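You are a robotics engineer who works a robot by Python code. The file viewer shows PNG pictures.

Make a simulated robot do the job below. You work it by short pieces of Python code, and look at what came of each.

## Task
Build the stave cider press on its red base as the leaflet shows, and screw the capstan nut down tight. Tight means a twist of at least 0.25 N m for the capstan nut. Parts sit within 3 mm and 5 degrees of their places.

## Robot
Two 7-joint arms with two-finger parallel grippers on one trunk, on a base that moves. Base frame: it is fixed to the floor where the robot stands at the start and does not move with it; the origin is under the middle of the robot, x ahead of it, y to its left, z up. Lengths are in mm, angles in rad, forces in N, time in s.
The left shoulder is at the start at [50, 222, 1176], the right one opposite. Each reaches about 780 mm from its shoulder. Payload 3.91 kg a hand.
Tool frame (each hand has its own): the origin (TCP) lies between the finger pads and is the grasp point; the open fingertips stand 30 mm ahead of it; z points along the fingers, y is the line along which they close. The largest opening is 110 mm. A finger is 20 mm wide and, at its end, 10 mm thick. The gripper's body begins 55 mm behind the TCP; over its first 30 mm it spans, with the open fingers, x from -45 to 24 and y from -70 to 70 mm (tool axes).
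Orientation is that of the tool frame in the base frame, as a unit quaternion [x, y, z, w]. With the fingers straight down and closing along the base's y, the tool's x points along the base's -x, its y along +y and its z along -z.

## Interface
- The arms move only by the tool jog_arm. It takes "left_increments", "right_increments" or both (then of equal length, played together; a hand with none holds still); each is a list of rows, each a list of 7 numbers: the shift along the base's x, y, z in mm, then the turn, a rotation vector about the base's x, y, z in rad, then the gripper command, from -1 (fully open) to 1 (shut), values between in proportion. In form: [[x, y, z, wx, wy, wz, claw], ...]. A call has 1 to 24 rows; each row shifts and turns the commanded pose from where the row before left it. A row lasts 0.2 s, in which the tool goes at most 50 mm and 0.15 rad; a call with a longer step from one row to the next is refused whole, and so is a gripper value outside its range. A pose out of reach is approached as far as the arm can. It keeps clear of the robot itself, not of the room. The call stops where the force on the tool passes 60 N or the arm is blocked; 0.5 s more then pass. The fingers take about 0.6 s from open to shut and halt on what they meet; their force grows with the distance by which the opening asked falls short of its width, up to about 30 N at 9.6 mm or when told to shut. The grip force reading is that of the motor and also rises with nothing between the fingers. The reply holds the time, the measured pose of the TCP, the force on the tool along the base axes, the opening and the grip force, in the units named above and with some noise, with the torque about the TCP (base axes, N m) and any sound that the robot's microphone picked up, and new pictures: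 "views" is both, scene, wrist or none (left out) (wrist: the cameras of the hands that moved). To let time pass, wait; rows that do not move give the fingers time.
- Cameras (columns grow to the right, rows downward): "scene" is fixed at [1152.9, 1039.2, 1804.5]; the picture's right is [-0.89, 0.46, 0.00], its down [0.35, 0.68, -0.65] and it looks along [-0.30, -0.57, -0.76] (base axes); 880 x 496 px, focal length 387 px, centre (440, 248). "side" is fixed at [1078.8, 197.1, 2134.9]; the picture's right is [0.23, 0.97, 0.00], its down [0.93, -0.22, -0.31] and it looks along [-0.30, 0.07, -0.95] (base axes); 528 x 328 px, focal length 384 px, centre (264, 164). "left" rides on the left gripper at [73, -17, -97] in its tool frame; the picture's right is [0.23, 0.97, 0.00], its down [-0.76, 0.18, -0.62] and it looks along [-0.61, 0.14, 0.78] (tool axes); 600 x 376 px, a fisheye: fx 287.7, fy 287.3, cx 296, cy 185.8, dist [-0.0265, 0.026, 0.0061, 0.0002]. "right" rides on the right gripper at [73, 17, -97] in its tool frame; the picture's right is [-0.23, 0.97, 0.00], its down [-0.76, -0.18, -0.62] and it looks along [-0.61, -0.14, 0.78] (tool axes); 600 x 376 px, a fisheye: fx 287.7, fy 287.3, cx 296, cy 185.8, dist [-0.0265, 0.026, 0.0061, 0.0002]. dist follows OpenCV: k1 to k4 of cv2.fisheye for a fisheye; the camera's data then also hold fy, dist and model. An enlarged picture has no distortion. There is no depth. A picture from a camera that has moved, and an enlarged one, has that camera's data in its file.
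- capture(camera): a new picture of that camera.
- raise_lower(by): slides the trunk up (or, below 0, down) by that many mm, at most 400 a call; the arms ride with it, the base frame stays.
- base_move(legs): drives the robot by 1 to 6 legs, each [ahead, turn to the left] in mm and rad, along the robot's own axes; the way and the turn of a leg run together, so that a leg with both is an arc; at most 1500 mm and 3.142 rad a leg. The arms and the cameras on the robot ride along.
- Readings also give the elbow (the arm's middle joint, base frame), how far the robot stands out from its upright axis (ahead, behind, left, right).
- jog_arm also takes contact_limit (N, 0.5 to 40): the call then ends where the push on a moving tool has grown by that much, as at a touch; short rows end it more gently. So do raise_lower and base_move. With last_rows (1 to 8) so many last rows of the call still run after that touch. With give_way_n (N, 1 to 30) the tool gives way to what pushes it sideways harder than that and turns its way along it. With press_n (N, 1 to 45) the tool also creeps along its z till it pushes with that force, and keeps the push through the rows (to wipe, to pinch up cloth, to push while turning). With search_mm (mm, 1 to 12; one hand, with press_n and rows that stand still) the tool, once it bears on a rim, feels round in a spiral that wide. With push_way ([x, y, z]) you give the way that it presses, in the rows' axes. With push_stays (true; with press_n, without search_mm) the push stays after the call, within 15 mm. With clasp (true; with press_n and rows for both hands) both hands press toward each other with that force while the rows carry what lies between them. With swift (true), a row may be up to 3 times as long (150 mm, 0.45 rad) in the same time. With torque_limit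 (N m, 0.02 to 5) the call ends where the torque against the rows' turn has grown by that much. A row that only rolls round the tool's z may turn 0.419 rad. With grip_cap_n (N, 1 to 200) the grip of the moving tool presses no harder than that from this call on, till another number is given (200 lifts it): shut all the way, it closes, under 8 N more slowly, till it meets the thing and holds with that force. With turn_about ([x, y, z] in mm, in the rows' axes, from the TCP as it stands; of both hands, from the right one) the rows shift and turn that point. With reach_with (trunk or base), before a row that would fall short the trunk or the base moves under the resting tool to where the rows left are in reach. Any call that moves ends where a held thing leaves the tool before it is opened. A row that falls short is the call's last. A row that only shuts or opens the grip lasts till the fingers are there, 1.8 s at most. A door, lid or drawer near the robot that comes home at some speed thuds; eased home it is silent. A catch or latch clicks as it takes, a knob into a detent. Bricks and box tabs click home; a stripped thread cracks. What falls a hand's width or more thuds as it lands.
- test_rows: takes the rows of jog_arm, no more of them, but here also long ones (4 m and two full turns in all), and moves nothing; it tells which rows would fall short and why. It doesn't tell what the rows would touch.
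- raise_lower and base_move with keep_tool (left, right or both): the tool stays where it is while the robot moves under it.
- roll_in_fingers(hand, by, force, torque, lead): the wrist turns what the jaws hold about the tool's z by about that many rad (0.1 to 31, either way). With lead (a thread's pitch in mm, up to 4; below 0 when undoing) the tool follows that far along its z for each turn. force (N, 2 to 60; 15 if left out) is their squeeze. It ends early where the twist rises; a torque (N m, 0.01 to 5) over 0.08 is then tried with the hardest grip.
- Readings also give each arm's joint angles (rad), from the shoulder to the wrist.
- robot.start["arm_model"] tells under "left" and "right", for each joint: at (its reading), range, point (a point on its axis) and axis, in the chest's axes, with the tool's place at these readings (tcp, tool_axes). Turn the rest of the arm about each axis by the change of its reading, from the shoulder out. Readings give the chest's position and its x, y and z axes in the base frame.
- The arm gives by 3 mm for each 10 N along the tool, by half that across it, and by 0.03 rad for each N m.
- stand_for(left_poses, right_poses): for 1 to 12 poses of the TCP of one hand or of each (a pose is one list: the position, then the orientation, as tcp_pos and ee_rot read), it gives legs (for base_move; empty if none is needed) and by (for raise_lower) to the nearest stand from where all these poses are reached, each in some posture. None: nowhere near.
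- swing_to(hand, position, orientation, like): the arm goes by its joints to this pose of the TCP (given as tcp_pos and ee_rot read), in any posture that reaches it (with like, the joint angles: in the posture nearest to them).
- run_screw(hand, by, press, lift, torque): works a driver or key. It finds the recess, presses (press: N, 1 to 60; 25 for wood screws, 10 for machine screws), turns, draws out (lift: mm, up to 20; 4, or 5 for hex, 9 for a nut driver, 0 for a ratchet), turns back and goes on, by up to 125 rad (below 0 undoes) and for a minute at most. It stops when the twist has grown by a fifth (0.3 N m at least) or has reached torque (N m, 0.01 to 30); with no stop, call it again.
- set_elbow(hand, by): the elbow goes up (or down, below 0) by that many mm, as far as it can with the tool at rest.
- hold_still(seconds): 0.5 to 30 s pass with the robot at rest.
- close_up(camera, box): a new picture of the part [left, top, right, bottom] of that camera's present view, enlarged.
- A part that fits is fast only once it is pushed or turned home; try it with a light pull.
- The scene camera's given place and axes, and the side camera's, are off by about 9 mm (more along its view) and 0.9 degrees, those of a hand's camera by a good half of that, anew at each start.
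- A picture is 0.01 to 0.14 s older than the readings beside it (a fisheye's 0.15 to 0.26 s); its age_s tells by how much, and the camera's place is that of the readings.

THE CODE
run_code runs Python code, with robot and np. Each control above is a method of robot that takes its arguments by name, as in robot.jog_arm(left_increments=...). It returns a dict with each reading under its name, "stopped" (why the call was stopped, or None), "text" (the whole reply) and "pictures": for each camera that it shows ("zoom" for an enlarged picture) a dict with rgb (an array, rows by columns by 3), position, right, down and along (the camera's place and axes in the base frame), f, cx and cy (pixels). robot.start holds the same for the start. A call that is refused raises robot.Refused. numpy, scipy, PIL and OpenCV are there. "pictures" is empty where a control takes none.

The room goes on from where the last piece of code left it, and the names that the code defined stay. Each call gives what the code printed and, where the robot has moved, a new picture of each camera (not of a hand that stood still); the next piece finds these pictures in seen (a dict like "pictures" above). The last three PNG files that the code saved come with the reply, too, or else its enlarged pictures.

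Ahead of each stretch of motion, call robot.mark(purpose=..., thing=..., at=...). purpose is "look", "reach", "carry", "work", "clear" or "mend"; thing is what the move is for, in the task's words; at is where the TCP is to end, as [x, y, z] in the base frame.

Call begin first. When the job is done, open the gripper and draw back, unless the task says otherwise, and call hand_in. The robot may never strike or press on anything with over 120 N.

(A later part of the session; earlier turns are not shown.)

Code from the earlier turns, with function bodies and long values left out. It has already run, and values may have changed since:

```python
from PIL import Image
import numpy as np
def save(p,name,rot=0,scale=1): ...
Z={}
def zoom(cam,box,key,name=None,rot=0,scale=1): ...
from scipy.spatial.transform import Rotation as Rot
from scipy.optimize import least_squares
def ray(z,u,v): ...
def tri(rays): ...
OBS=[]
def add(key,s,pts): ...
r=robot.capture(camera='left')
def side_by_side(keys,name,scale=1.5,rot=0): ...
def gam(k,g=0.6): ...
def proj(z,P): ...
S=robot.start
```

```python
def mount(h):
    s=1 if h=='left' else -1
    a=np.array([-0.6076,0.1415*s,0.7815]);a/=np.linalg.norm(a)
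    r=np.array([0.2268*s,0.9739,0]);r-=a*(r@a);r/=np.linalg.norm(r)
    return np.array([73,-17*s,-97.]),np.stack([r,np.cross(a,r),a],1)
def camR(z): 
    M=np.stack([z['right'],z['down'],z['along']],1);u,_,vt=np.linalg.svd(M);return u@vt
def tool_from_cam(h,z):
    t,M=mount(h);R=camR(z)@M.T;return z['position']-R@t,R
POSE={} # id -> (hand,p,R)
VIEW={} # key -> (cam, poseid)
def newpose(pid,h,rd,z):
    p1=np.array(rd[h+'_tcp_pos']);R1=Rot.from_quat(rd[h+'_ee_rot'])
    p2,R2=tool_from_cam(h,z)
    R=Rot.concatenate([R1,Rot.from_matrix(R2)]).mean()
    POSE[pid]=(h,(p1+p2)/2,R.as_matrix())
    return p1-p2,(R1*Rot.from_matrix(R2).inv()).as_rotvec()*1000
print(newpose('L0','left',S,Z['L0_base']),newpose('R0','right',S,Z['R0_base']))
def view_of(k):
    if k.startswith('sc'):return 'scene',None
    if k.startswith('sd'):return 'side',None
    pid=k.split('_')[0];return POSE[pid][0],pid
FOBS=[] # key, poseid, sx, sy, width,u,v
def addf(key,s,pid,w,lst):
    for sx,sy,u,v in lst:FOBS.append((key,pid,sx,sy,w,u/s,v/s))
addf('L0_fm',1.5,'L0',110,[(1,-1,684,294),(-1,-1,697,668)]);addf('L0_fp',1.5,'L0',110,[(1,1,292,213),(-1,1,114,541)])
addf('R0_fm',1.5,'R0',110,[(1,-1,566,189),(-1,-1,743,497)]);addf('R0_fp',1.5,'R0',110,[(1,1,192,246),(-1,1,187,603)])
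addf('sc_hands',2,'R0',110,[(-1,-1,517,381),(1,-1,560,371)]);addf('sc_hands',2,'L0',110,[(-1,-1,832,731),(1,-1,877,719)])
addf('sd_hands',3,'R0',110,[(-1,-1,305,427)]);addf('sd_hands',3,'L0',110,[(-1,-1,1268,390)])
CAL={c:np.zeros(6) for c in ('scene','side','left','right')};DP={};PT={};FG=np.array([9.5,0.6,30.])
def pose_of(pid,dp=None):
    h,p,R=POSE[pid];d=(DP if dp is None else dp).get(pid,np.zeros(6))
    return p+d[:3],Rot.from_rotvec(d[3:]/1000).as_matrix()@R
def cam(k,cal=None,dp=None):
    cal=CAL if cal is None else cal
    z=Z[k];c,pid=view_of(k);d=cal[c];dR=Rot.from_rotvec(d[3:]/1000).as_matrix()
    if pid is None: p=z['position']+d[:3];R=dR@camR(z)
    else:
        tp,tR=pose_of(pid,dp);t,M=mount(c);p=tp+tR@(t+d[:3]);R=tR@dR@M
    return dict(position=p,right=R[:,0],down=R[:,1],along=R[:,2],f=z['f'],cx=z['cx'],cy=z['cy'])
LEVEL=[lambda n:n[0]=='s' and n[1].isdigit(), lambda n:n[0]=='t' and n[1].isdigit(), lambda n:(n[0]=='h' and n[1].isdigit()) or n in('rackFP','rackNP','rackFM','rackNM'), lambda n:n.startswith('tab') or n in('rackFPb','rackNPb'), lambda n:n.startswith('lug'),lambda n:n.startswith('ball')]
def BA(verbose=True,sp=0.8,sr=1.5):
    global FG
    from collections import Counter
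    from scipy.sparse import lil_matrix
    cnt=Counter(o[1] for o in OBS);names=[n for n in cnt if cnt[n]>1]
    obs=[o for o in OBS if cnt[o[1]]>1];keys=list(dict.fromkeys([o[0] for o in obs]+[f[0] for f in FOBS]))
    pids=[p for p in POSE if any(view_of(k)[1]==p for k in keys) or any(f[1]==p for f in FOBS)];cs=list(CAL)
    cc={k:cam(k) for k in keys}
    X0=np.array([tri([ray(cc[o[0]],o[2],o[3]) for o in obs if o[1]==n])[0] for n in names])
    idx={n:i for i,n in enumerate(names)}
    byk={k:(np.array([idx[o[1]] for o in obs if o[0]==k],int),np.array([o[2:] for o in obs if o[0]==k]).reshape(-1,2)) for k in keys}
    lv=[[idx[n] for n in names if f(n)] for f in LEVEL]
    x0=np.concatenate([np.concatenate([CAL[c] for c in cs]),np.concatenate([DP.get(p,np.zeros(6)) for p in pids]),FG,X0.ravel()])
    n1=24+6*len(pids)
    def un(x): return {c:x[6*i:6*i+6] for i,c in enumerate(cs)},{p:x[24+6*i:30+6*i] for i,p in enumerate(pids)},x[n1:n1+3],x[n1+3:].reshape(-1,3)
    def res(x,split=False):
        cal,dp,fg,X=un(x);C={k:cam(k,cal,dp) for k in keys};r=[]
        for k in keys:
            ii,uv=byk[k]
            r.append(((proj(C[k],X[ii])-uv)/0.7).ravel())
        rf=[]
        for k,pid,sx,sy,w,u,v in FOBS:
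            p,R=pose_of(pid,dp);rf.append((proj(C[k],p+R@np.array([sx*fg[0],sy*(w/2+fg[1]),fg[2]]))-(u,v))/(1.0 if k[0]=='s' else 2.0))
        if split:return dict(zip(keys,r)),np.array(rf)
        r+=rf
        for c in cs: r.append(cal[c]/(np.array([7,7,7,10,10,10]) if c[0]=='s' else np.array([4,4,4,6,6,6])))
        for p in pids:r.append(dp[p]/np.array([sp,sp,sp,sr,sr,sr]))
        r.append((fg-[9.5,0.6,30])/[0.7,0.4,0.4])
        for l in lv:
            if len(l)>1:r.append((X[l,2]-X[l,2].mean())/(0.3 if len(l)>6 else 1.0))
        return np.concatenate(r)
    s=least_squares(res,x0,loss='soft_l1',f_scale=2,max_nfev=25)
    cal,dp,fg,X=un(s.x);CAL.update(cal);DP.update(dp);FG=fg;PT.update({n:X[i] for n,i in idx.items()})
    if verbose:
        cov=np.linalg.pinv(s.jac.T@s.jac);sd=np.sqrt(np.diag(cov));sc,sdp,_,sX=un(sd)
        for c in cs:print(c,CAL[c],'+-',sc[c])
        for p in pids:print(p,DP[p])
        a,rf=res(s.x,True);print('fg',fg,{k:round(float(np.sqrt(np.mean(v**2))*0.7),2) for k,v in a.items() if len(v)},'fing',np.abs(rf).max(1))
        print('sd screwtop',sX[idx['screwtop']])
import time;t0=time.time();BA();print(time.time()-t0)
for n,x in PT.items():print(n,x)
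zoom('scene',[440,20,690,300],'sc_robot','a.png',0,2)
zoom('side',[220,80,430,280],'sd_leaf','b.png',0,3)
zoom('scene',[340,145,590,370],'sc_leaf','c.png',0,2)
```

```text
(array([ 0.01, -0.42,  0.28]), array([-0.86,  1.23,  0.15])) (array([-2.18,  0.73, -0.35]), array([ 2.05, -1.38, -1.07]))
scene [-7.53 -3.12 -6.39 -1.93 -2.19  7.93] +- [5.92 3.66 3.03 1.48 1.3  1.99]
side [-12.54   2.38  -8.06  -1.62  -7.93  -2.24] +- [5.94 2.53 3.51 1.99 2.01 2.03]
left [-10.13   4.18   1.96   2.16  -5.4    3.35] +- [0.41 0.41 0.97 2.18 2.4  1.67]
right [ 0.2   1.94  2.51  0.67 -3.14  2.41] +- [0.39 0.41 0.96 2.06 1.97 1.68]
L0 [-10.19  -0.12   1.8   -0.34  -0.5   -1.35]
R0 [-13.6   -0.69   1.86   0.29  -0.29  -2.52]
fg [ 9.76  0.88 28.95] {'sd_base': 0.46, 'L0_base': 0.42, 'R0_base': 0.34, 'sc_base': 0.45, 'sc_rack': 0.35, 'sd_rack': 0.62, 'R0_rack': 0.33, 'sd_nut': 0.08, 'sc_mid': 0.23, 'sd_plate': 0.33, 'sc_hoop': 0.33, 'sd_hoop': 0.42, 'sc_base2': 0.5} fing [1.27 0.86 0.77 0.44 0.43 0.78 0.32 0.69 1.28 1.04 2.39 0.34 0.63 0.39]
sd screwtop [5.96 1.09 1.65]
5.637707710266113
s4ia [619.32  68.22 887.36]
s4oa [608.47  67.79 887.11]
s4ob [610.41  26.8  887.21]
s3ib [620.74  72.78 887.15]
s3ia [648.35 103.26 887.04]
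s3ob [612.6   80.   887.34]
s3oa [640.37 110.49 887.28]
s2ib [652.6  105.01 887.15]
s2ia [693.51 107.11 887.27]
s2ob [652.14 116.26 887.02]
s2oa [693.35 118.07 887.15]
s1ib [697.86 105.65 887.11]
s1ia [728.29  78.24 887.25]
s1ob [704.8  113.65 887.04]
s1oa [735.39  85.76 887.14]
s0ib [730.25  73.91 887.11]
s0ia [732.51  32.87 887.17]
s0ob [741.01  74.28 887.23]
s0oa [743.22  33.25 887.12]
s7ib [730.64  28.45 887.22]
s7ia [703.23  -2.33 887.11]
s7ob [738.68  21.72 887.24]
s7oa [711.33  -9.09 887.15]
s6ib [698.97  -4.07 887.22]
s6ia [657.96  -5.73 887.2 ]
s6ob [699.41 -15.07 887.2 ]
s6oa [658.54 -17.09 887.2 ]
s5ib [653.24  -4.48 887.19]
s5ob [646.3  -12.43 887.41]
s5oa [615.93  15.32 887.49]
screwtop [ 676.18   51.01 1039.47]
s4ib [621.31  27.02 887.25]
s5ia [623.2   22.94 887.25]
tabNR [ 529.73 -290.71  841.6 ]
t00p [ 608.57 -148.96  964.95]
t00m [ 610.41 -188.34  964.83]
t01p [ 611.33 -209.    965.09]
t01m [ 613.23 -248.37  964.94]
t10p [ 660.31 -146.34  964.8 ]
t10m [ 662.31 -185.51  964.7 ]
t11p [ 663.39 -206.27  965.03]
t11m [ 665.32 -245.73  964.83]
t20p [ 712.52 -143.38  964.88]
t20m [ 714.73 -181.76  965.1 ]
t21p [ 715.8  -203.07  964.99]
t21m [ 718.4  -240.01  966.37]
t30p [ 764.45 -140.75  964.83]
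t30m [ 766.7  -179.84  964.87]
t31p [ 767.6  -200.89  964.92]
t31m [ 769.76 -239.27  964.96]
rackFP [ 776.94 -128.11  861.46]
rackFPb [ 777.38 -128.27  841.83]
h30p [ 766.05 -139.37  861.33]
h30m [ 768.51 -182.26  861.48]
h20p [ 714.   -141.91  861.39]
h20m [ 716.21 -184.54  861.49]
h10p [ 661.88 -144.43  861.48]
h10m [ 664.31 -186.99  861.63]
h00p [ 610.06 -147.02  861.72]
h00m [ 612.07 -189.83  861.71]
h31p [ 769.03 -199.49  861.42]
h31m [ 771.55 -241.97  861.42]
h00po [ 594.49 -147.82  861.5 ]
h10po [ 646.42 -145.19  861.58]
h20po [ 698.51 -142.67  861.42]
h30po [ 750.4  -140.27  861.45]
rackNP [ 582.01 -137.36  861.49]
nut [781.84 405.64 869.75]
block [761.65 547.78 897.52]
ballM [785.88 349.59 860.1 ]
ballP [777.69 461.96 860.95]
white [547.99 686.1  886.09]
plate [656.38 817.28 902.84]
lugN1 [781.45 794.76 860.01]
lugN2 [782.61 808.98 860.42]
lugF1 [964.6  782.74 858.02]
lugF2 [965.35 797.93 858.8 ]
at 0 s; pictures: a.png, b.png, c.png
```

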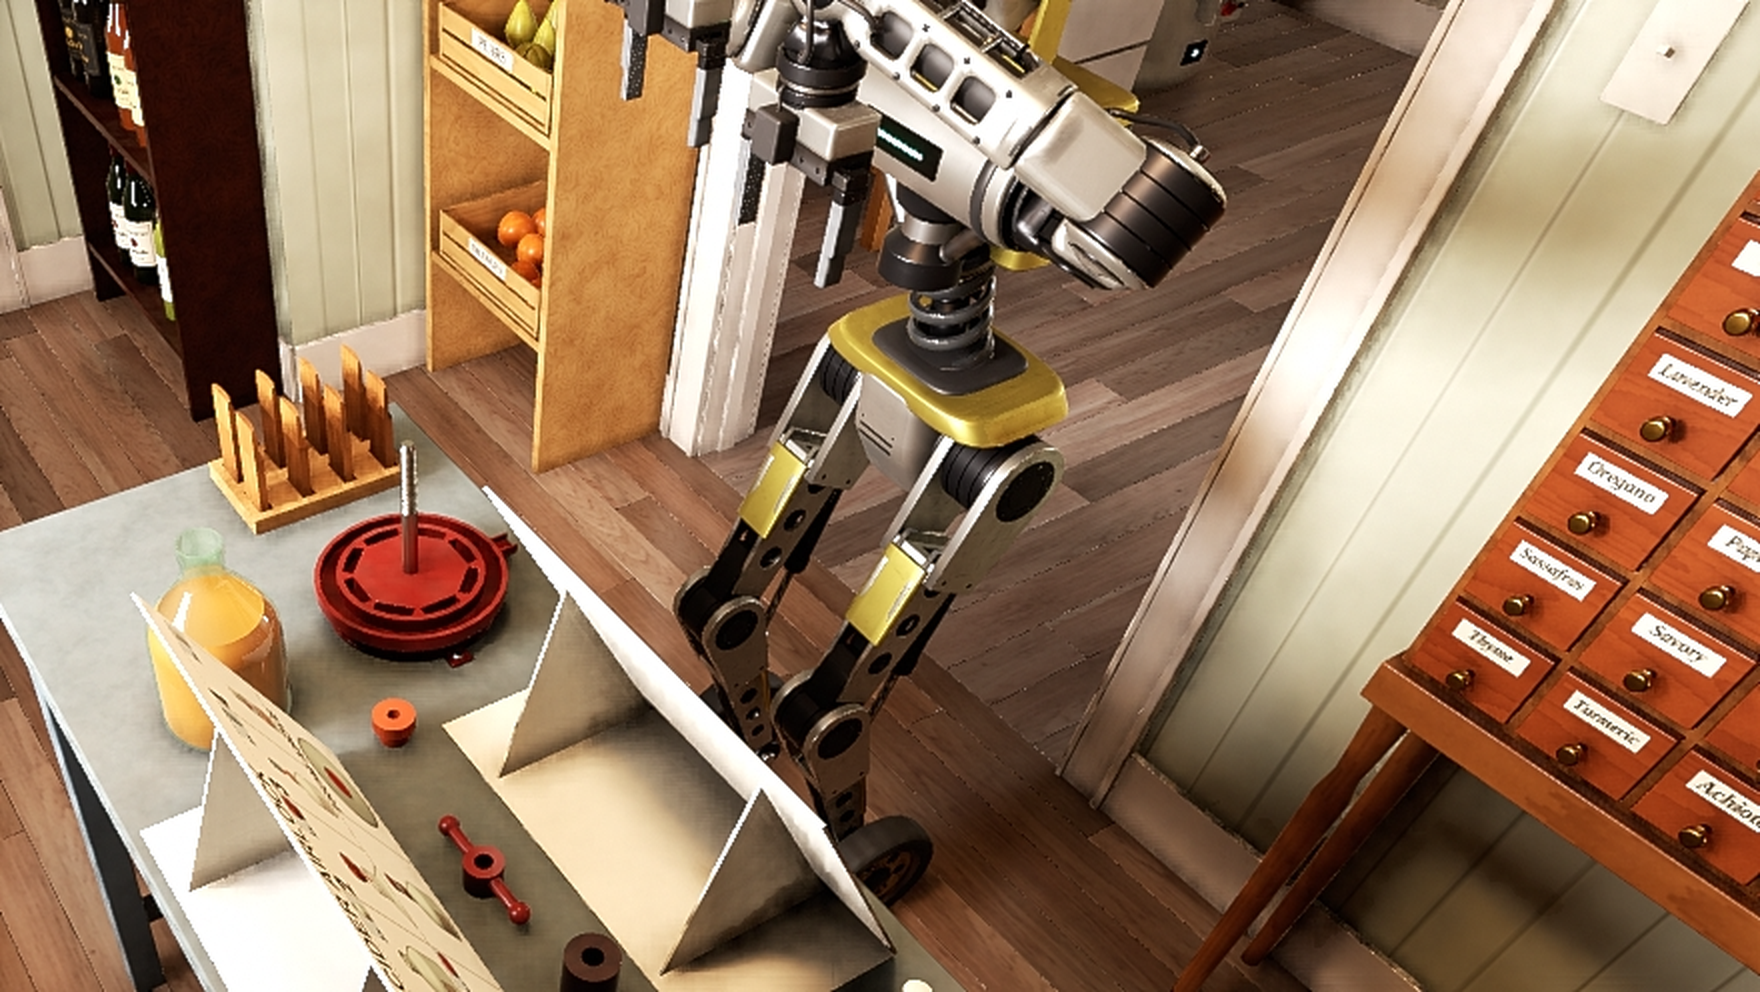

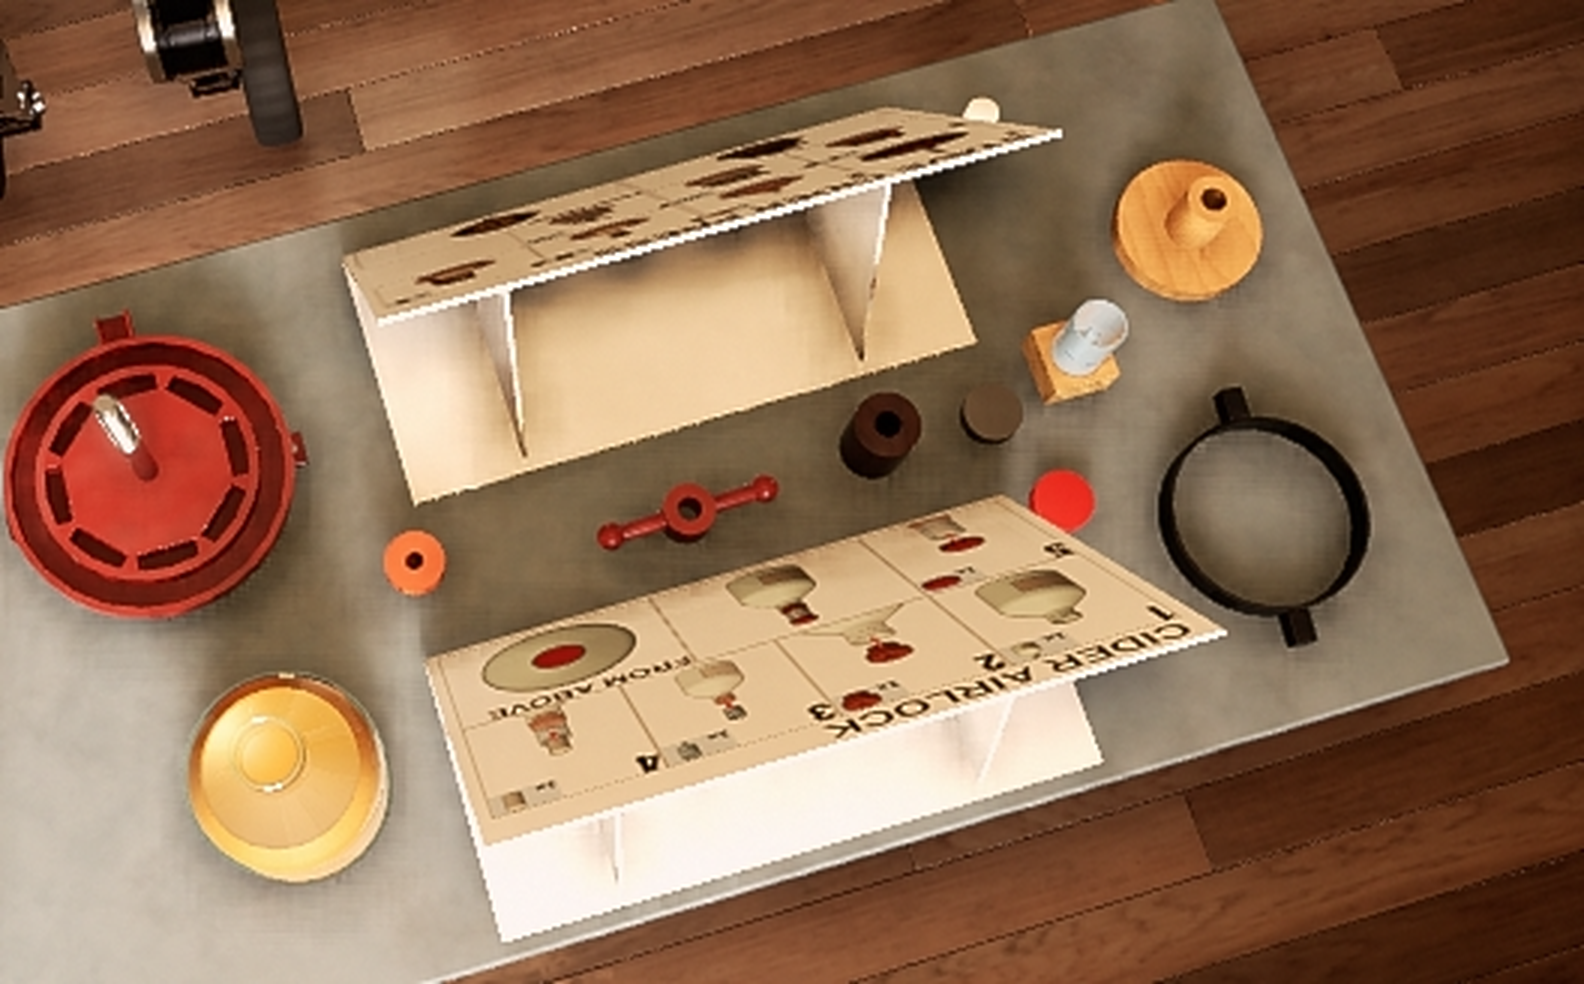

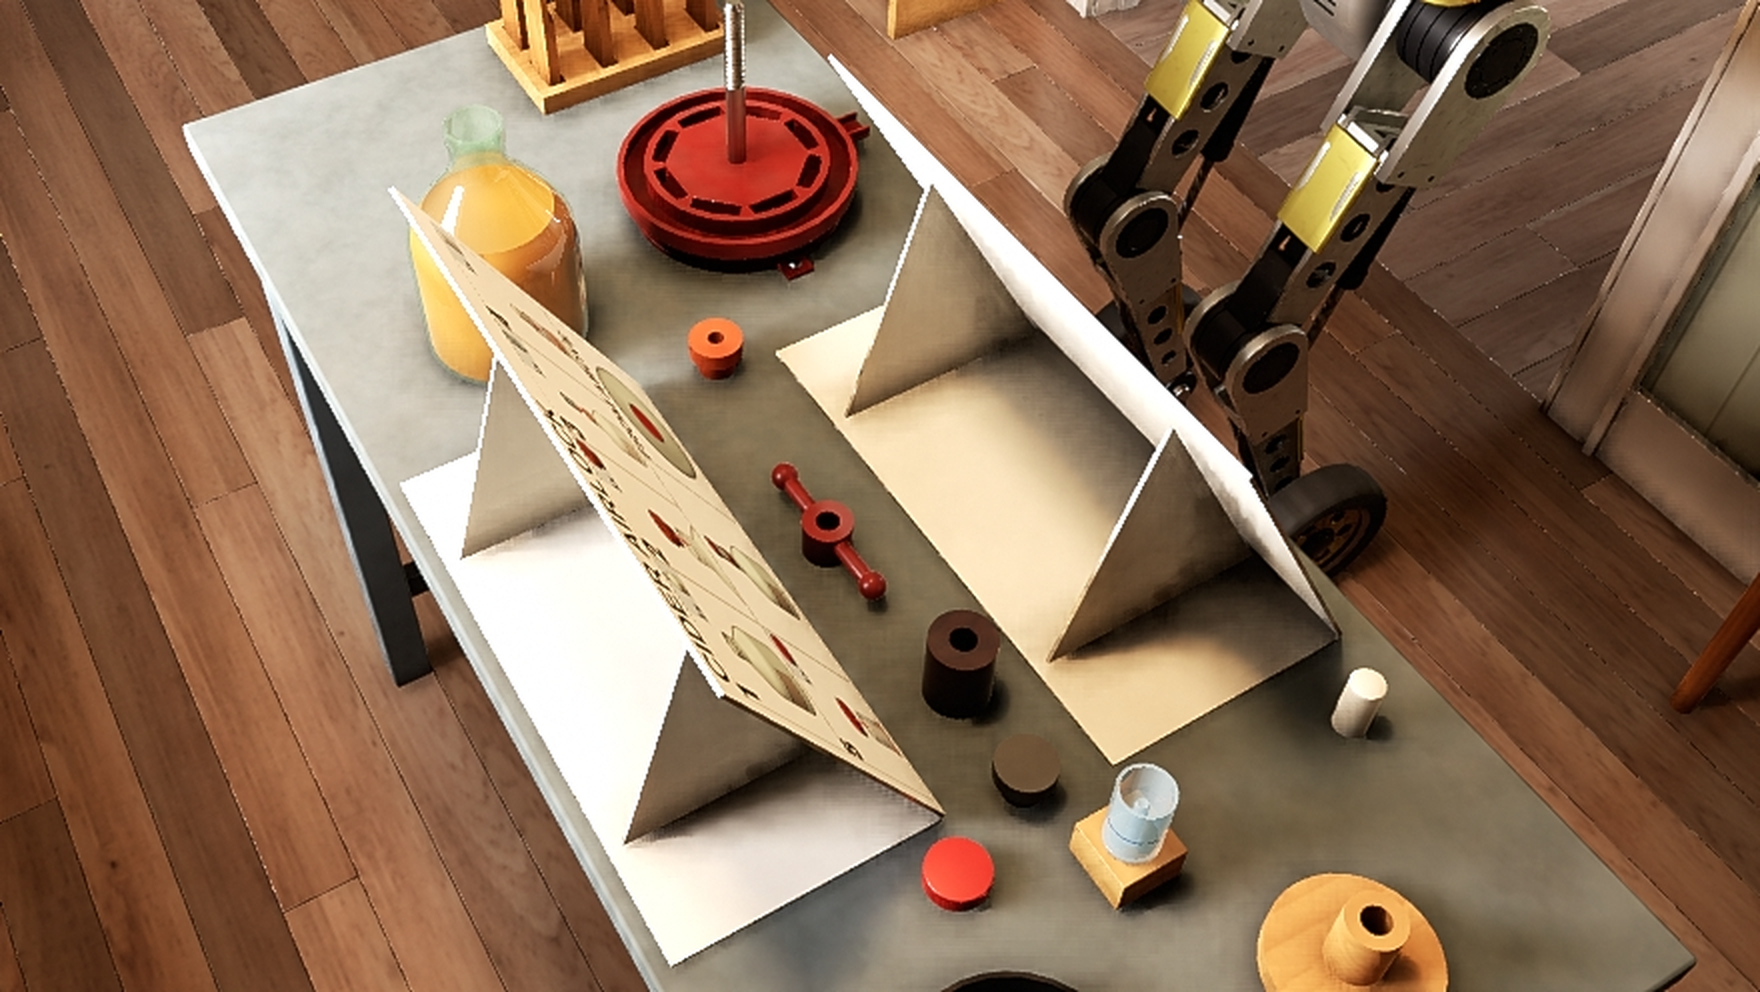

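```python
add('sc_leaf',2,{'lf1TM':(831,56),'lf1TP':(1251,481),'tabLf1P':(1114,765),'tabLf1M':(776,354),'lf2TM':(390,188),'lf2TP':(722,697),'tabLf2FP':(672,966),'tabLf2FM':(401,484),'tabLf2NP':(944,818),'bung':(715.5,338),'jug':(473,123),'tabLf1NP':(1340,636),'airlock':(1146,790),'redcap':(958,869),'disc':(1026,764)})
add('sd_leaf',3,{'lf1TM':(377,324),'lf1TP':(1062,134),'tabLf1P':(976,340),'tabLf1M':(414,505),'lf2TM':(487,848),'lf2TP':(1227,634),'tabLf2FP':(1102,761),'tabLf2FM':(501,942),'tabLf2NP':(1002,493),'bung':(414.5,561),'jug':(271,754),'tabLf1NP':(885,106),'airlock':(1101,325),'redcap':(1063,500),'disc':(993,413)})
import inspect
_ls=least_squares
def least_squares(f,x0,**k):
    k.pop('loss',None);k.pop('f_scale',None);return _ls(f,x0,**k)
BA()
for n,x in PT.items():
    if not (n[0] in 'sh' and n[1].isdigit()):print(n,x)
def onz(k,u,v,z,s=1):
    p,d=ray(cam(k),u/s,v/s);return p+d*(z-p[2])/d[2]
print('table corners',onz('sd_leaf',1508,660,841,3),onz('sd_leaf',1213,0,841,3),onz('sd_leaf',0,306,841,3),onz('sd_leaf',1178,0,841,3),onz('sc_leaf',1696,962,841,2),onz('sc_leaf',183,126,841,2))
```

```text
scene [ 1.2   2.39 -5.52 -1.18 -4.24 11.92] +- [3.1  3.16 2.39 1.08 1.13 1.57]
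side [ -4.15   5.12  -6.81  -0.69 -12.18   1.71] +- [2.81 2.16 2.89 1.53 1.67 1.62]
left [-9.85  3.77  3.4   0.25 -9.    1.13] +- [0.36 0.36 0.65 1.96 2.16 1.43]
right [ 0.3   1.66  3.7  -0.15 -4.47  0.75] +- [0.36 0.36 0.65 1.83 1.87 1.48]
L0 [ 0.8   0.25 -0.08 -0.43 -0.65  0.59]
R0 [-0.76 -0.35  0.24  0.02 -0.23 -0.46]
fg [ 9.75  0.79 29.89] {'sd_base': 0.46, 'L0_base': 0.43, 'R0_base': 0.35, 'sc_base': 0.5, 'sc_rack': 0.33, 'sd_rack': 0.33, 'R0_rack': 0.33, 'sd_nut': 0.08, 'sc_mid': 0.17, 'sd_plate': 0.24, 'sc_hoop': 0.33, 'sd_hoop': 0.41, 'sc_base2': 0.48, 'sc_leaf': 0.23, 'sd_leaf': 0.37} fing [0.68 1.29 0.26 0.68 0.04 0.47 0.16 0.31 0.78 0.62 1.55 1.15 0.54 0.56]
sd screwtop [1.24 0.99 1.11]
screwtop [ 689.22   52.87 1036.83]
tabNR [ 544.33 -289.66  838.3 ]
t00p [ 622.56 -147.54  962.  ]
t00m [ 624.55 -186.99  961.86]
t01p [ 625.56 -207.67  962.13]
t01m [ 627.61 -247.09  961.97]
t10p [ 674.37 -144.75  961.9 ]
t10m [ 676.53 -183.99  961.77]
t11p [ 677.69 -204.77  962.12]
t11m [ 679.79 -244.29  961.91]
t20p [ 726.51 -142.    961.88]
t20m [ 728.72 -180.95  961.9 ]
t21p [ 730.01 -201.91  961.94]
t21m [ 731.94 -241.4   961.92]
t30p [ 778.58 -139.01  961.88]
t30m [ 780.98 -178.19  961.92]
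t31p [ 781.99 -199.25  961.98]
t31m [ 784.08 -238.46  961.86]
rackFP [ 791.39 -126.04  858.42]
rackFPb [ 791.8  -126.45  838.49]
rackNP [ 596.12 -135.98  858.34]
nut [794.11 408.86 867.16]
block [773.21 551.22 895.01]
ballM [798.42 352.72 857.47]
ballP [789.75 465.3  858.35]
white [558.54 688.95 883.06]
plate [666.56 820.91 900.18]
lugN1 [792.21 798.9  857.79]
lugN2 [793.31 813.16 858.18]
lugF1 [975.83 787.66 856.24]
lugF2 [976.51 802.89 856.98]
lf1TM [ 698.84  222.92 1102.25]
lf1TP [ 672.87  645.48 1101.13]
tabLf1P [712.85 646.69 838.44]
tabLf1M [741.4  225.75 838.41]
lf2TM [1002.76  218.33 1104.25]
lf2TP [ 980.23  639.73 1102.55]
tabLf2FP [1020.48  640.63  838.42]
tabLf2FM [1043.54  218.21  838.42]
tabLf2NP [828.05 630.02 838.44]
bung [788.01 216.78 869.5 ]
jug [ 918.57  111.81 1047.05]
tabLf1NP [520.57 633.83 838.47]
airlock [745.03 703.56 923.82]
redcap [842.31 667.67 849.11]
disc [774.45 633.03 867.16]
table corners [1017.21  932.95  841.  ] [490.05 905.13 841.  ] [529.83 -35.46 841.  ] [484.07 879.02 841.  ] [484.63 911.19 841.  ] [1082.2  -255.59  841.  ]
at 0 s; pictures: none, as the robot has not moved
```

```python
for z in (760,800,840,880,920):
    print(z,'col',onz('sc_robot',952,345,z,2),'hip FL',onz('sc_robot',965,425,z,2),'hip FR',onz('sc_robot',832,325,z,2),'BL',onz('sc_robot',1065,385,z,2),'| side front',onz('sd_hands',900,215,z,3),onz('sd_hands',720,215,z,3))
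print('vent',tri([ray(cam('sc_robot'),860/2,432/2),ray(cam('sd_hands'),1034/3,323/3)]))
print('knee plate',tri([ray(cam('sc_robot'),880/2,645/2),ray(cam('sd_hands'),1567/3,618/3)]))
AM=S['arm_model']
def fk(h,q):
    m=AM[h];R=np.eye(3);t=np.zeros(3);P=[]
    for i in range(7):
        p=np.array(m['point'][i]);a=np.array(m['axis'][i]);a=a/np.linalg.norm(a)
        P.append(R@p+t)
        Ri=Rot.from_rotvec(a*(q[i]-m['at'][i])).as_matrix()
        t=t+R@(p-Ri@p);R=R@Ri
    return np.array(P),R@np.array(m['tcp'])+t,R@np.array(m['tool_axes']).T
P,t,R=fk('left',S['left_joint angles']);print(P,t,R)
print(np.linalg.norm(P[3]-P[1]),np.linalg.norm(P[5]-P[3]))
for h in('left','right'):
    P,t,R=fk(h,np.zeros(7));print(P,t,R)
r=robot.test_rows(left_increments=[[150,100,-300,0,0,0,-1]]);print(r)
def Rdown(yaw): return Rot.from_euler('z',yaw)*Rot.from_quat([0,1,0,0])
def ps(x,y,z,yaw): return [x,y,z]+list(map(float,Rdown(yaw).as_quat()))
print(robot.stand_for(left_poses=[ps(666,821,897,0),ps(773,551,897,0),ps(802,805,872,0),ps(794,409,872,-1.57),ps(689,53,940,-1.),ps(689,53,1110,-1.)],right_poses=[ps(620,-167,965,1.57),ps(780,-219,965,1.57),ps(750,55,990,1.57)]))
```

```text
760 col [-251.94 -170.03  760.  ] hip FL [-140.34  -13.76  760.  ] hip FR [-136.28 -287.63  760.  ] BL [-320.71  -24.36  760.  ] | side front [-65.26 -84.66 760.  ] [ -82.26 -159.06  760.  ]
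800 col [-197.81 -123.38  800.  ] hip FL [-90.51  26.87 800.  ] hip FR [ -86.6  -236.46  800.  ] BL [-263.93   16.68  800.  ] | side front [-31.93 -76.27 800.  ] [ -48.44 -148.49  800.  ]
840 col [-143.68  -76.74  840.  ] hip FL [-40.67  67.5  840.  ] hip FR [ -36.92 -185.28  840.  ] BL [-207.15   57.72  840.  ] | side front [  1.4  -67.88 840.  ] [ -14.61 -137.93  840.  ]
880 col [-89.55 -30.09 880.  ] hip FL [  9.16 108.13 880.  ] hip FR [  12.76 -134.11  880.  ] BL [-150.37   98.76  880.  ] | side front [ 34.73 -59.5  880.  ] [  19.21 -127.37  880.  ]
920 col [-35.41  16.56 920.  ] hip FL [ 59.   148.76 920.  ] hip FR [ 62.44 -82.94 920.  ] BL [-93.59 139.8  920.  ] | side front [ 68.06 -51.11 920.  ] [  53.04 -116.81  920.  ]
vent (array([ 23.96, -31.45, 789.93]), [0.18758244361002352, 0.18758244361027743])
knee plate (array([ 85.87, 151.84, 604.59]), [2.926257477100971, 2.926257477100966])
[[ 50.   157.8    0.  ]
 [ 50.   222.2    0.  ]
 [107.73 279.02  37.66]
 [252.01 396.03 133.89]
 [300.23 326.31 175.21]
 [372.19 156.86 242.14]
 [372.14 156.93 187.14]] [372.14 156.89  52.14] [[-1. -0. -0.]
 [-0.  1.  0.]
 [ 0.  0. -1.]]
298.2450513778763 288.73009813379855
[[  50.    157.8     0.  ]
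 [  50.    222.2     0.  ]
 [  49.99  222.24  -89.33]
 [  70.01  222.22 -297.57]
 [  49.94  222.29 -389.73]
 [  49.91  222.29 -585.61]
 [  49.85  222.28 -640.61]] [  49.89  222.19 -775.61] [[-1. -0.  0.]
 [-0.  1. -0.]
 [-0. -0. -1.]]
[[  50.   -157.8     0.  ]
 [  50.   -222.2     0.  ]
 [  50.01 -222.25  -89.31]
 [  70.02 -222.21 -297.64]
 [  50.08 -222.26 -389.85]
 [  50.07 -222.25 -585.66]
 [  50.05 -222.28 -640.66]] [  50.01 -222.38 -775.66] [[-1. -0.  0.]
 [-0.  1. -0.]
 [-0. -0. -1.]]
{'stopped': None, 'text': 'every row is in reach', 'every row is in reach': '', 'pictures': {}}
{'stopped': None, 'text': 'legs: [[0.0, 0.644], [375.0, 0.0], [0.0, -0.906]]\nby: -100.0', 'legs': [[0.0, 0.644], [375.0, 0.0], [0.0, -0.906]], 'by': -100.0, 'pictures': {}}
at 0 s; pictures: scene, side
```

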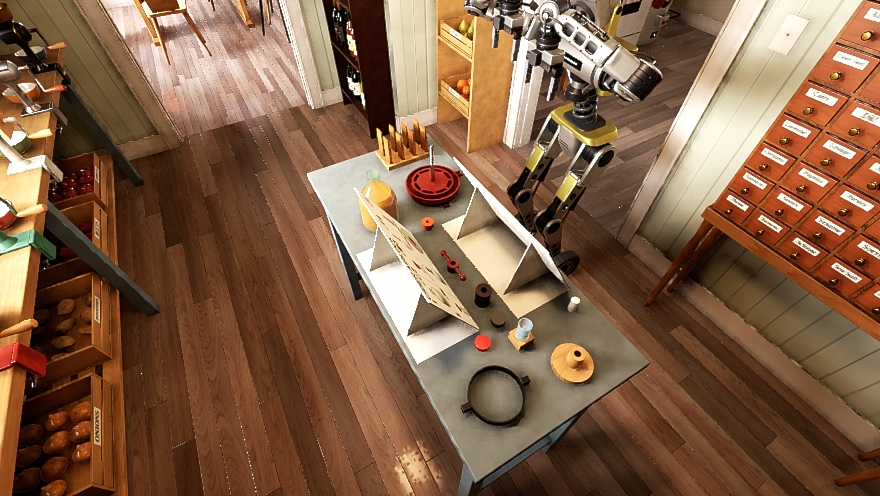

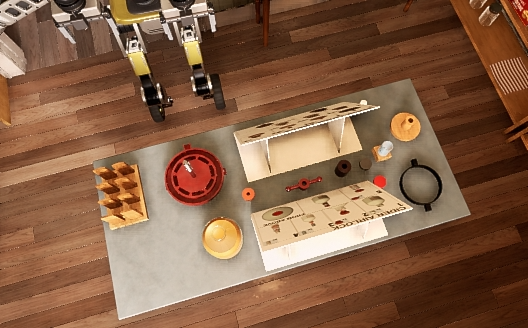

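```python
def axes0(h):
    m=AM[h];R=np.eye(3);A=[]
    for i in range(7):
        a=np.array(m['axis'][i]);A.append(R@a);R=R@Rot.from_rotvec(-a*m['at'][i]).as_matrix()
    return np.array(A)
print(axes0('left'),axes0('right'))
LIM=np.array(AM['left']['range'])
def Ry(a):c,s=np.cos(a),np.sin(a);return np.array([[c,0,s],[0,1,0],[-s,0,c]])
def Rz(a):c,s=np.cos(a),np.sin(a);return np.array([[c,-s,0],[s,c,0],[0,0,1]])
def Rx(a):c,s=np.cos(a),np.sin(a);return np.array([[1,0,0],[0,c,-s],[0,s,c]])
T0=np.diag([-1.,1,-1]);L1=np.hypot(20,297.6);L2=np.hypot(20,288.05)
def unit(v):v=np.asarray(v,float);return v/np.linalg.norm(v)
def wrap(a):return (a+np.pi)%(2*np.pi)-np.pi
def ik(h,stand,p,R,sw,flip):
    # stand=(x,y,z,heading); sw: 0 elbow straight up, +pi/2 outward
    s=1 if h=='left' else -1;B=Rz(stand[3]);o=np.array(stand[:3],float)
    pl=B.T@(np.array(p,float)-o);Rl=B.T@R;Sh=np.array([50,222.2*s,0]);W=pl-190*Rl[:,2];d=np.linalg.norm(W-Sh)
    if d>L1+L2-0.5:return None
    q4=np.pi-np.arccos((L1**2+L2**2-d*d)/(2*L1*L2))+np.arctan(20/297.6)+np.arctan(20/288.05)
    E0=np.array([20,0,-297.6]);W0=E0+Ry(-q4)@np.array([-20,0,-288.05]);u0=unit(W0);e0=unit(E0-u0*(E0@u0))
    u=unit(W-Sh);up=unit(np.array([0,0,1])-u*u[2]);out=np.cross(up,u)*s;e=up*np.cos(sw)+out*np.sin(sw)
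    R3=np.stack([u,e,np.cross(u,e)],1)@np.stack([u0,e0,np.cross(u0,e0)],1).T
    a,b,c=Rot.from_matrix(R3).as_euler('YXZ');best=None
    for (a,b,c) in ((a,b,c),(a+np.pi,np.pi-b,c+np.pi)):
        q=np.array([wrap(-a-0.9)+0.9,wrap(s*b),wrap(s*c)]);m=np.minimum(q-LIM[:3,0],LIM[:3,1]-q).min()
        if best is None or (best[0]<0 and m>best[0]):best=(m,q)
    Rw=(R3@Ry(-q4)).T@Rl@T0.T;a,b,c=Rot.from_matrix(Rw).as_euler('ZYZ')
    if flip>0:a,b,c=wrap(a+np.pi),-b,wrap(c+np.pi)
    q=np.r_[best[1],q4,s*a,-b,s*c]
    return q,o+B@Sh,o+B@(Sh+R3@E0),o+B@W
def swivel(h,rd):
    s=1 if h=='left' else -1;P,t,R=fk(h,rd[h+'_joint angles']);u=unit(P[5]-P[1]);up=unit(np.array([0,0,1])-u*u[2]);out=np.cross(up,u)*s;e=P[3]-P[1]
    return np.arctan2(e@out,e@up)
for h,fl in(('left',-1),('right',1)):
    sw=swivel(h,S);print(sw,ik(h,(0,0,1176.4,0),S[h+'_tcp_pos'],T0,sw,fl)[0],S[h+'_joint angles'])
uu,vv=np.meshgrid(np.linspace(0,1,43),np.linspace(0,1,16));uu=uu.ravel()[:,None];vv=vv.ravel()[:,None]
def quad(a,b,c,d):return (np.array(a)*(1-uu)+np.array(b)*uu)*(1-vv)+(np.array(c)*(1-uu)+np.array(d)*uu)*vv
LEAF1=quad([549,213,838],[520.6,634,838],PT['lf1TM'],PT['lf1TP']);LEAF2=quad([851,208,838],[828,630,838],PT['lf2TM'],PT['lf2TP'])
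OB=np.vstack([LEAF1,LEAF2])
def segd(a,b,P=None):
    P=OB if P is None else P
    d=b-a;t=np.clip((P-a)@d/(d@d),0,1);return np.linalg.norm(P-a-t[:,None]*d,axis=1).min()
KL={'plate':(666,821,897,0),'block':(773,551,897,0),'hoop':(802,805,872,0),'nut':(794,409,872,0),'basehi':(689,53,1110,0),'baselo':(689,53,943,0),'hoopset':(685,136,987,0)}
for stand in [(340,260,1236,0),(380,230,1236,0),(380,260,1236,0),(350,270,1236,-0.26),(370,240,1236,-0.2)]:
    print('STAND',stand)
    for n,(x,y,z,yaw) in KL.items():
        out=[]
        for sw in (30,45,60,75,90,110):
            r=ik('left',stand,(x,y,z),Rz(yaw)@T0,np.radians(sw),-1)
            if r is None:out.append('none');continue
            q,Sh,E,W=r;m=np.minimum(q-LIM[:,0],LIM[:,1]-q)[:6]
            out.append('%d:cl%3d m%.2f(j%d) q7 %.1f'%(sw,min(segd(Sh,E),segd(E,W)),m.min(),m.argmin()+1,q[6]))
        print(' ',n.ljust(7),' | '.join(out))
```

```text
[[ 0. -1.  0.]
 [ 1.  0.  0.]
 [-0.  0.  1.]
 [ 0. -1.  0.]
 [-0.  0.  1.]
 [-0. -1.  0.]
 [ 0.  0.  1.]] [[ 0. -1.  0.]
 [-1.  0. -0.]
 [-0. -0. -1.]
 [ 0. -1.  0.]
 [-0. -0. -1.]
 [ 0. -1.  0.]
 [-0. -0. -1.]]
1.5191512012851913 [ 2.15  0.69 -1.48  1.75  2.12 -1.92  1.17] [2.149, 0.689, -1.484, 1.74, 2.115, -1.92, 1.171]
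1.664180215899004 [ 1.97  0.56 -1.17  1.87 -1.02  2.01 -1.63] [1.972, 0.557, -1.176, 1.862, -1.019, 2.011, -1.639]
STAND (340, 260, 1236, 0)
  plate   30:cl169 m0.35(j1) q7 -0.3 | 45:cl172 m0.41(j1) q7 -0.2 | 60:cl173 m0.34(j1) q7 -0.1 | 75:cl174 m0.85(j6) q7 -0.1 | 90:cl173 m0.68(j6) q7 -0.1 | 110:cl169 m0.45(j6) q7 -0.2
  block   30:cl 74 m-0.03(j2) q7 0.6 | 45:cl 67 m-0.05(j3) q7 0.7 | 60:cl 55 m0.25(j3) q7 0.8 | 75:cl 38 m0.64(j3) q7 0.8 | 90:cl 17 m0.67(j6) q7 0.7 | 110:cl  7 m0.42(j6) q7 0.6
  hoop    30:cl116 m-0.13(j3) q7 -0.4 | 45:cl118 m0.19(j3) q7 -0.3 | 60:cl119 m0.56(j3) q7 -0.2 | 75:cl118 m0.80(j4) q7 -0.2 | 90:cl116 m0.73(j6) q7 -0.2 | 110:cl108 m0.59(j6) q7 -0.3
  nut     30:cl 80 m-0.13(j3) q7 0.9 | 45:cl 75 m0.09(j3) q7 1.0 | 60:cl 65 m0.33(j3) q7 1.1 | 75:cl 46 m0.61(j3) q7 1.1 | 90:cl 18 m0.71(j6) q7 1.0 | 110:cl  5 m0.49(j6) q7 0.9
  basehi  30:cl243 m-0.15(j2) q7 1.2 | 45:cl233 m-0.09(j2) q7 1.3 | 60:cl219 m-0.05(j2) q7 1.4 | 75:cl202 m-0.04(j2) q7 1.5 | 90:cl172 m-0.04(j2) q7 1.5 | 110:cl131 m-0.08(j2) q7 1.5
  baselo  30:cl129 m-0.29(j2) q7 1.3 | 45:cl116 m-0.21(j2) q7 1.4 | 60:cl101 m-0.14(j2) q7 1.4 | 75:cl 85 m-0.09(j2) q7 1.5 | 90:cl 69 m-0.05(j2) q7 1.5 | 110:cl 56 m-0.04(j2) q7 1.4
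  hoopset 30:cl114 m-0.01(j2) q7 1.4 | 45:cl111 m0.09(j2) q7 1.5 | 60:cl105 m0.18(j2) q7 1.6 | 75:cl 96 m0.24(j2) q7 1.6 | 90:cl 84 m0.27(j2) q7 1.6 | 110:cl 46 m0.27(j2) q7 1.6
STAND (380, 230, 1236, 0)
  plate   30:cl165 m0.54(j1) q7 -0.4 | 45:cl168 m0.78(j2) q7 -0.3 | 60:cl170 m0.92(j2) q7 -0.2 | 75:cl170 m0.17(j1) q7 -0.2 | 90:cl168 m0.54(j1) q7 -0.2 | 110:cl161 m0.45(j6) q7 -0.3
  block   30:cl 78 m0.08(j2) q7 0.7 | 45:cl 70 m0.00(j1) q7 0.8 | 60:cl 57 m0.16(j3) q7 0.8 | 75:cl 39 m0.64(j3) q7 0.8 | 90:cl 16 m0.67(j6) q7 0.7 | 110:cl  4 m0.41(j6) q7 0.6
  hoop    30:cl115 m-0.19(j3) q7 -0.5 | 45:cl116 m0.14(j3) q7 -0.3 | 60:cl115 m0.57(j3) q7 -0.3 | 75:cl113 m0.85(j6) q7 -0.3 | 90:cl109 m0.73(j6) q7 -0.3 | 110:cl 98 m0.58(j6) q7 -0.3
  nut     30:cl 89 m-0.17(j3) q7 1.1 | 45:cl 85 m0.03(j3) q7 1.2 | 60:cl 75 m0.28(j3) q7 1.2 | 75:cl 55 m0.58(j3) q7 1.1 | 90:cl 22 m0.71(j6) q7 1.1 | 110:cl  8 m0.46(j6) q7 0.9
  basehi  30:cl251 m-0.04(j2) q7 1.4 | 45:cl241 m0.03(j2) q7 1.5 | 60:cl225 m0.07(j2) q7 1.6 | 75:cl200 m0.09(j2) q7 1.7 | 90:cl164 m0.08(j2) q7 1.7 | 110:cl109 m0.03(j2) q7 1.7
  baselo  30:cl137 m-0.22(j2) q7 1.4 | 45:cl122 m-0.12(j2) q7 1.6 | 60:cl104 m-0.03(j2) q7 1.7 | 75:cl 83 m0.03(j2) q7 1.7 | 90:cl 60 m0.07(j2) q7 1.7 | 110:cl 27 m0.09(j2) q7 1.6
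  hoopset 30:cl115 m0.05(j2) q7 1.5 | 45:cl112 m0.16(j2) q7 1.7 | 60:cl106 m0.26(j2) q7 1.8 | 75:cl 96 m0.32(j2) q7 1.8 | 90:cl 83 m0.36(j2) q7 1.8 | 110:cl 38 m0.27(j6) q7 1.7
STAND (380, 260, 1236, 0)
  plate   30:cl170 m0.58(j1) q7 -0.3 | 45:cl172 m0.76(j2) q7 -0.1 | 60:cl174 m0.89(j2) q7 -0.1 | 75:cl174 m0.05(j1) q7 -0.1 | 90:cl172 m0.48(j1) q7 -0.1 | 110:cl168 m0.44(j6) q7 -0.2
  block   30:cl 80 m0.01(j2) q7 0.8 | 45:cl 74 m-0.02(j1) q7 0.9 | 60:cl 62 m0.18(j3) q7 0.9 | 75:cl 43 m0.61(j3) q7 0.9 | 90:cl 18 m0.64(j4) q7 0.8 | 110:cl  4 m0.41(j6) q7 0.7
  hoop    30:cl134 m-0.19(j1) q7 -0.3 | 45:cl135 m0.06(j3) q7 -0.2 | 60:cl135 m0.49(j3) q7 -0.1 | 75:cl133 m0.86(j6) q7 -0.1 | 90:cl129 m0.72(j6) q7 -0.1 | 110:cl119 m0.55(j6) q7 -0.2
  nut     30:cl 91 m-0.14(j3) q7 1.1 | 45:cl 87 m0.06(j3) q7 1.2 | 60:cl 79 m0.29(j3) q7 1.2 | 75:cl 61 m0.57(j3) q7 1.2 | 90:cl 29 m0.71(j6) q7 1.1 | 110:cl  7 m0.47(j6) q7 1.0
  basehi  30:cl246 m-0.13(j2) q7 1.3 | 45:cl236 m-0.08(j2) q7 1.5 | 60:cl221 m-0.04(j2) q7 1.6 | 75:cl199 m-0.02(j2) q7 1.6 | 90:cl165 m-0.03(j2) q7 1.6 | 110:cl116 m-0.07(j2) q7 1.6
  baselo  30:cl131 m-0.30(j2) q7 1.4 | 45:cl117 m-0.21(j2) q7 1.5 | 60:cl100 m-0.14(j2) q7 1.6 | 75:cl 81 m-0.08(j2) q7 1.6 | 90:cl 61 m-0.04(j2) q7 1.6 | 110:cl 37 m-0.02(j2) q7 1.6
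  hoopset 30:cl115 m-0.03(j2) q7 1.5 | 45:cl112 m0.08(j2) q7 1.6 | 60:cl105 m0.16(j2) q7 1.7 | 75:cl 96 m0.23(j2) q7 1.8 | 90:cl 83 m0.26(j2) q7 1.8 | 110:cl 41 m0.26(j2) q7 1.7
STAND (350, 270, 1236, -0.26)
  plate   30:cl169 m0.64(j2) q7 -0.3 | 45:cl171 m0.65(j2) q7 -0.2 | 60:cl172 m0.60(j2) q7 -0.1 | 75:cl172 m0.43(j3) q7 -0.1 | 90:cl170 m0.03(j1) q7 -0.2 | 110:cl164 m0.36(j1) q7 -0.3
  block   30:cl 83 m0.25(j1) q7 0.9 | 45:cl 76 m0.22(j1) q7 0.9 | 60:cl 64 m0.05(j1) q7 0.9 | 75:cl 44 m0.55(j4) q7 0.9 | 90:cl 18 m0.55(j4) q7 0.8 | 110:cl  3 m0.40(j6) q7 0.7
  hoop    30:cl137 m0.11(j1) q7 -0.3 | 45:cl137 m0.04(j1) q7 -0.2 | 60:cl136 m0.88(j3) q7 -0.2 | 75:cl133 m0.87(j6) q7 -0.1 | 90:cl128 m0.72(j6) q7 -0.1 | 110:cl116 m0.54(j6) q7 -0.2
  nut     30:cl 96 m-0.10(j2) q7 1.3 | 45:cl 94 m-0.05(j3) q7 1.3 | 60:cl 86 m0.23(j3) q7 1.3 | 75:cl 69 m0.61(j3) q7 1.3 | 90:cl 34 m0.67(j4) q7 1.2 | 110:cl  8 m0.45(j6) q7 1.0
  basehi  30:cl249 m0.10(j2) q7 1.4 | 45:cl239 m0.18(j2) q7 1.6 | 60:cl221 m0.23(j2) q7 1.7 | 75:cl194 m0.26(j2) q7 1.7 | 90:cl161 m0.26(j2) q7 1.7 | 110:cl112 m0.11(j6) q7 1.7
  baselo  30:cl135 m-0.05(j2) q7 1.5 | 45:cl121 m0.06(j2) q7 1.6 | 60:cl103 m0.15(j2) q7 1.7 | 75:cl 83 m0.21(j2) q7 1.7 | 90:cl 60 m0.25(j2) q7 1.7 | 110:cl 28 m0.26(j2) q7 1.7
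  hoopset 30:cl115 m0.19(j3) q7 1.6 | 45:cl112 m0.32(j2) q7 1.8 | 60:cl106 m0.43(j2) q7 1.8 | 75:cl 96 m0.50(j2) q7 1.9 | 90:cl 83 m0.53(j6) q7 1.9 | 110:cl 46 m0.27(j6) q7 1.8
STAND (370, 240, 1236, -0.2)
  plate   30:cl165 m0.66(j5) q7 -0.4 | 45:cl168 m0.69(j2) q7 -0.3 | 60:cl169 m0.61(j3) q7 -0.2 | 75:cl168 m0.41(j3) q7 -0.2 | 90:cl166 m0.08(j1) q7 -0.3 | 110:cl158 m0.40(j1) q7 -0.4
  block   30:cl 82 m0.26(j1) q7 0.8 | 45:cl 74 m0.24(j1) q7 0.9 | 60:cl 61 m0.08(j1) q7 0.8 | 75:cl 41 m0.55(j4) q7 0.8 | 90:cl 16 m0.55(j4) q7 0.7 | 110:cl  2 m0.40(j6) q7 0.6
  hoop    30:cl126 m-0.01(j1) q7 -0.4 | 45:cl125 m-0.11(j3) q7 -0.3 | 60:cl123 m0.81(j3) q7 -0.2 | 75:cl119 m0.86(j6) q7 -0.2 | 90:cl114 m0.72(j6) q7 -0.2 | 110:cl102 m0.55(j6) q7 -0.3
  nut     30:cl 97 m-0.09(j2) q7 1.3 | 45:cl 93 m-0.06(j3) q7 1.3 | 60:cl 84 m0.22(j3) q7 1.3 | 75:cl 65 m0.60(j3) q7 1.2 | 90:cl 29 m0.62(j4) q7 1.1 | 110:cl  8 m0.45(j6) q7 1.0
  basehi  30:cl253 m0.12(j2) q7 1.5 | 45:cl240 m0.20(j2) q7 1.6 | 60:cl220 m0.26(j2) q7 1.7 | 75:cl193 m0.29(j2) q7 1.8 | 90:cl160 m0.28(j2) q7 1.8 | 110:cl108 m0.10(j6) q7 1.8
  baselo  30:cl141 m-0.05(j2) q7 1.6 | 45:cl126 m0.06(j2) q7 1.7 | 60:cl108 m0.16(j2) q7 1.8 | 75:cl 86 m0.23(j2) q7 1.8 | 90:cl 62 m0.27(j2) q7 1.8 | 110:cl 26 m0.28(j2) q7 1.7
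  hoopset 30:cl115 m0.19(j2) q7 1.7 | 45:cl113 m0.33(j2) q7 1.8 | 60:cl107 m0.44(j2) q7 1.9 | 75:cl 97 m0.51(j2) q7 1.9 | 90:cl 83 m0.53(j6) q7 1.9 | 110:cl 46 m0.25(j6) q7 1.8
at 0 s; pictures: none, as the robot has not moved
```

```python
def marg(q):
    m=np.minimum(q-LIM[:,0],LIM[:,1]-q);m[1]=min(m[1],1.5-q[1]);m[3]=min(m[3],q[3]-0.35);return m
KR={'rack00':(620,-167,965,0),'rack00h':(620,-167,1110,0),'rack31':(780,-219,965,0),'near':(630,50,990,0),'nearh':(630,50,1046,0),'far':(748,56,990,0),'farh':(748,56,1130,0),'s3':(645,93,1046,0)}
def evalstand(stand,show=False):
    tot=9
    for h,K,fl in(('left',KL,-1),('right',KR,1)):
        for n,(x,y,z,yaw) in K.items():
            best=(-9,)
            for sw in (40,50,60,70,80,95,110):
                r=ik(h,stand,(x,y,z),T0,np.radians(sw),fl)
                if r is None:continue
                q,Sh,E,W=r;m=marg(q)[:6];cl=min(segd(Sh,E,LEAF1[-172:]),segd(E,W,LEAF1[-172:]))
                sc=min(m.min(),(cl-50)/100)
                if sc>best[0]:best=(sc,sw,round(cl),m.argmin()+1,q)
            if show:print(h,n,best)
            tot=min(tot,best[0])
            if tot<-0.0 and not show:return tot
    return tot
res=[]
for x0 in (320,340,360,380,395):
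    for y0 in (160,180,200,220,240,260):
        for th in (0.1,0,-0.07,-0.14,-0.2,-0.27):
            res.append((evalstand((x0,y0,1236,th)),x0,y0,th))
res.sort(reverse=True)
for r in res[:12]:print(r)
evalstand((res[0][1],res[0][2],1236,res[0][3]),True)
```

```text
(np.float64(0.07637364509284965), 320, 260, -0.2)
(np.float64(0.05606219843362226), 320, 260, -0.14)
(np.float64(0.05034266049196759), 320, 240, -0.2)
(np.float64(0.04193638618999396), 340, 260, -0.2)
(np.float64(0.04167801177456667), 340, 220, -0.14)
(np.float64(0.039847664790838566), 340, 260, -0.14)
(np.float64(0.03976713221149176), 320, 240, -0.14)
(np.float64(0.03707814078463256), 340, 260, -0.07)
(np.float64(0.036964825054034645), 340, 240, -0.14)
(np.float64(0.03609560889917396), 360, 260, -0.14)
(np.float64(0.03505883573240848), 320, 260, -0.07)
(np.float64(0.03446655945020227), 340, 240, -0.07)
left plate (np.float64(0.45100109324843896), 110, 166, np.int64(6), array([-0.6 ,  0.98,  0.71,  1.48,  1.1 , -1.56, -0.25]))
left block (np.float64(0.07637364509284965), 60, 58, np.int64(3), array([ 1.86,  1.14, -2.46,  1.79,  1.56, -0.93,  0.79]))
left hoop (np.float64(0.4085093735695482), 110, 105, np.int64(2), array([ 0.37,  1.09, -0.25,  0.91,  1.12, -1.43, -0.28]))
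left nut (np.float64(0.21817320951156277), 60, 72, np.int64(3), array([ 1.64,  0.73, -2.28,  1.67,  1.56, -0.91,  1.12]))
left basehi (np.float64(0.22644470838907177), 80, 191, np.int64(2), array([ 1.78, -0.17, -1.61,  1.22,  1.79, -1.57,  1.6 ]))
left baselo (np.float64(0.19026602933621733), 80, 76, np.int64(2), array([ 1.49, -0.21, -1.84,  1.18,  1.6 , -1.3 ,  1.6 ]))
left hoopset (np.float64(0.46020688502586055), 70, 100, np.int64(2), array([ 1.72,  0.06, -1.92,  1.62,  1.71, -1.22,  1.71]))
right rack00 (np.float64(0.2788515509487093), 110, 401, np.int64(6), array([ 0.42,  1.12, -0.44,  1.94, -1.95,  1.73, -2.82]))
right rack00h (np.float64(0.17440463908757087), 80, 434, np.int64(3), array([ 2.46,  1.25, -2.39,  1.95, -1.33,  1.52, -2.76]))
right rack31 (np.float64(0.6581744814629225), 80, 430, np.int64(6), array([ 1.5 ,  0.81, -1.75,  1.06, -1.5 ,  1.35, -3.1 ]))
right near (np.float64(0.35052112918338585), 70, 202, np.int64(4), array([ 1.84,  0.71, -2.09,  2.16, -1.58,  1.18, -1.94]))
right nearh (np.float64(0.3301443600668894), 60, 229, np.int64(4), array([ 2.15,  0.65, -2.23,  2.18, -1.32,  1.1 , -2.02]))
right far (np.float64(0.6536642071252701), 80, 191, np.int64(6), array([ 1.61,  0.54, -1.81,  1.65, -1.55,  1.35, -2.24]))
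right farh (np.float64(0.552217784241295), 70, 279, np.int64(6), array([ 2.02,  0.51, -1.9 ,  1.62, -1.19,  1.45, -2.31]))
right s3 (np.float64(0.41179789828336766), 60, 194, np.int64(4), array([ 2.08,  0.51, -2.13,  2.1 , -1.3 ,  1.12, -1.94]))
at 0 s; pictures: none, as the robot has not moved
```

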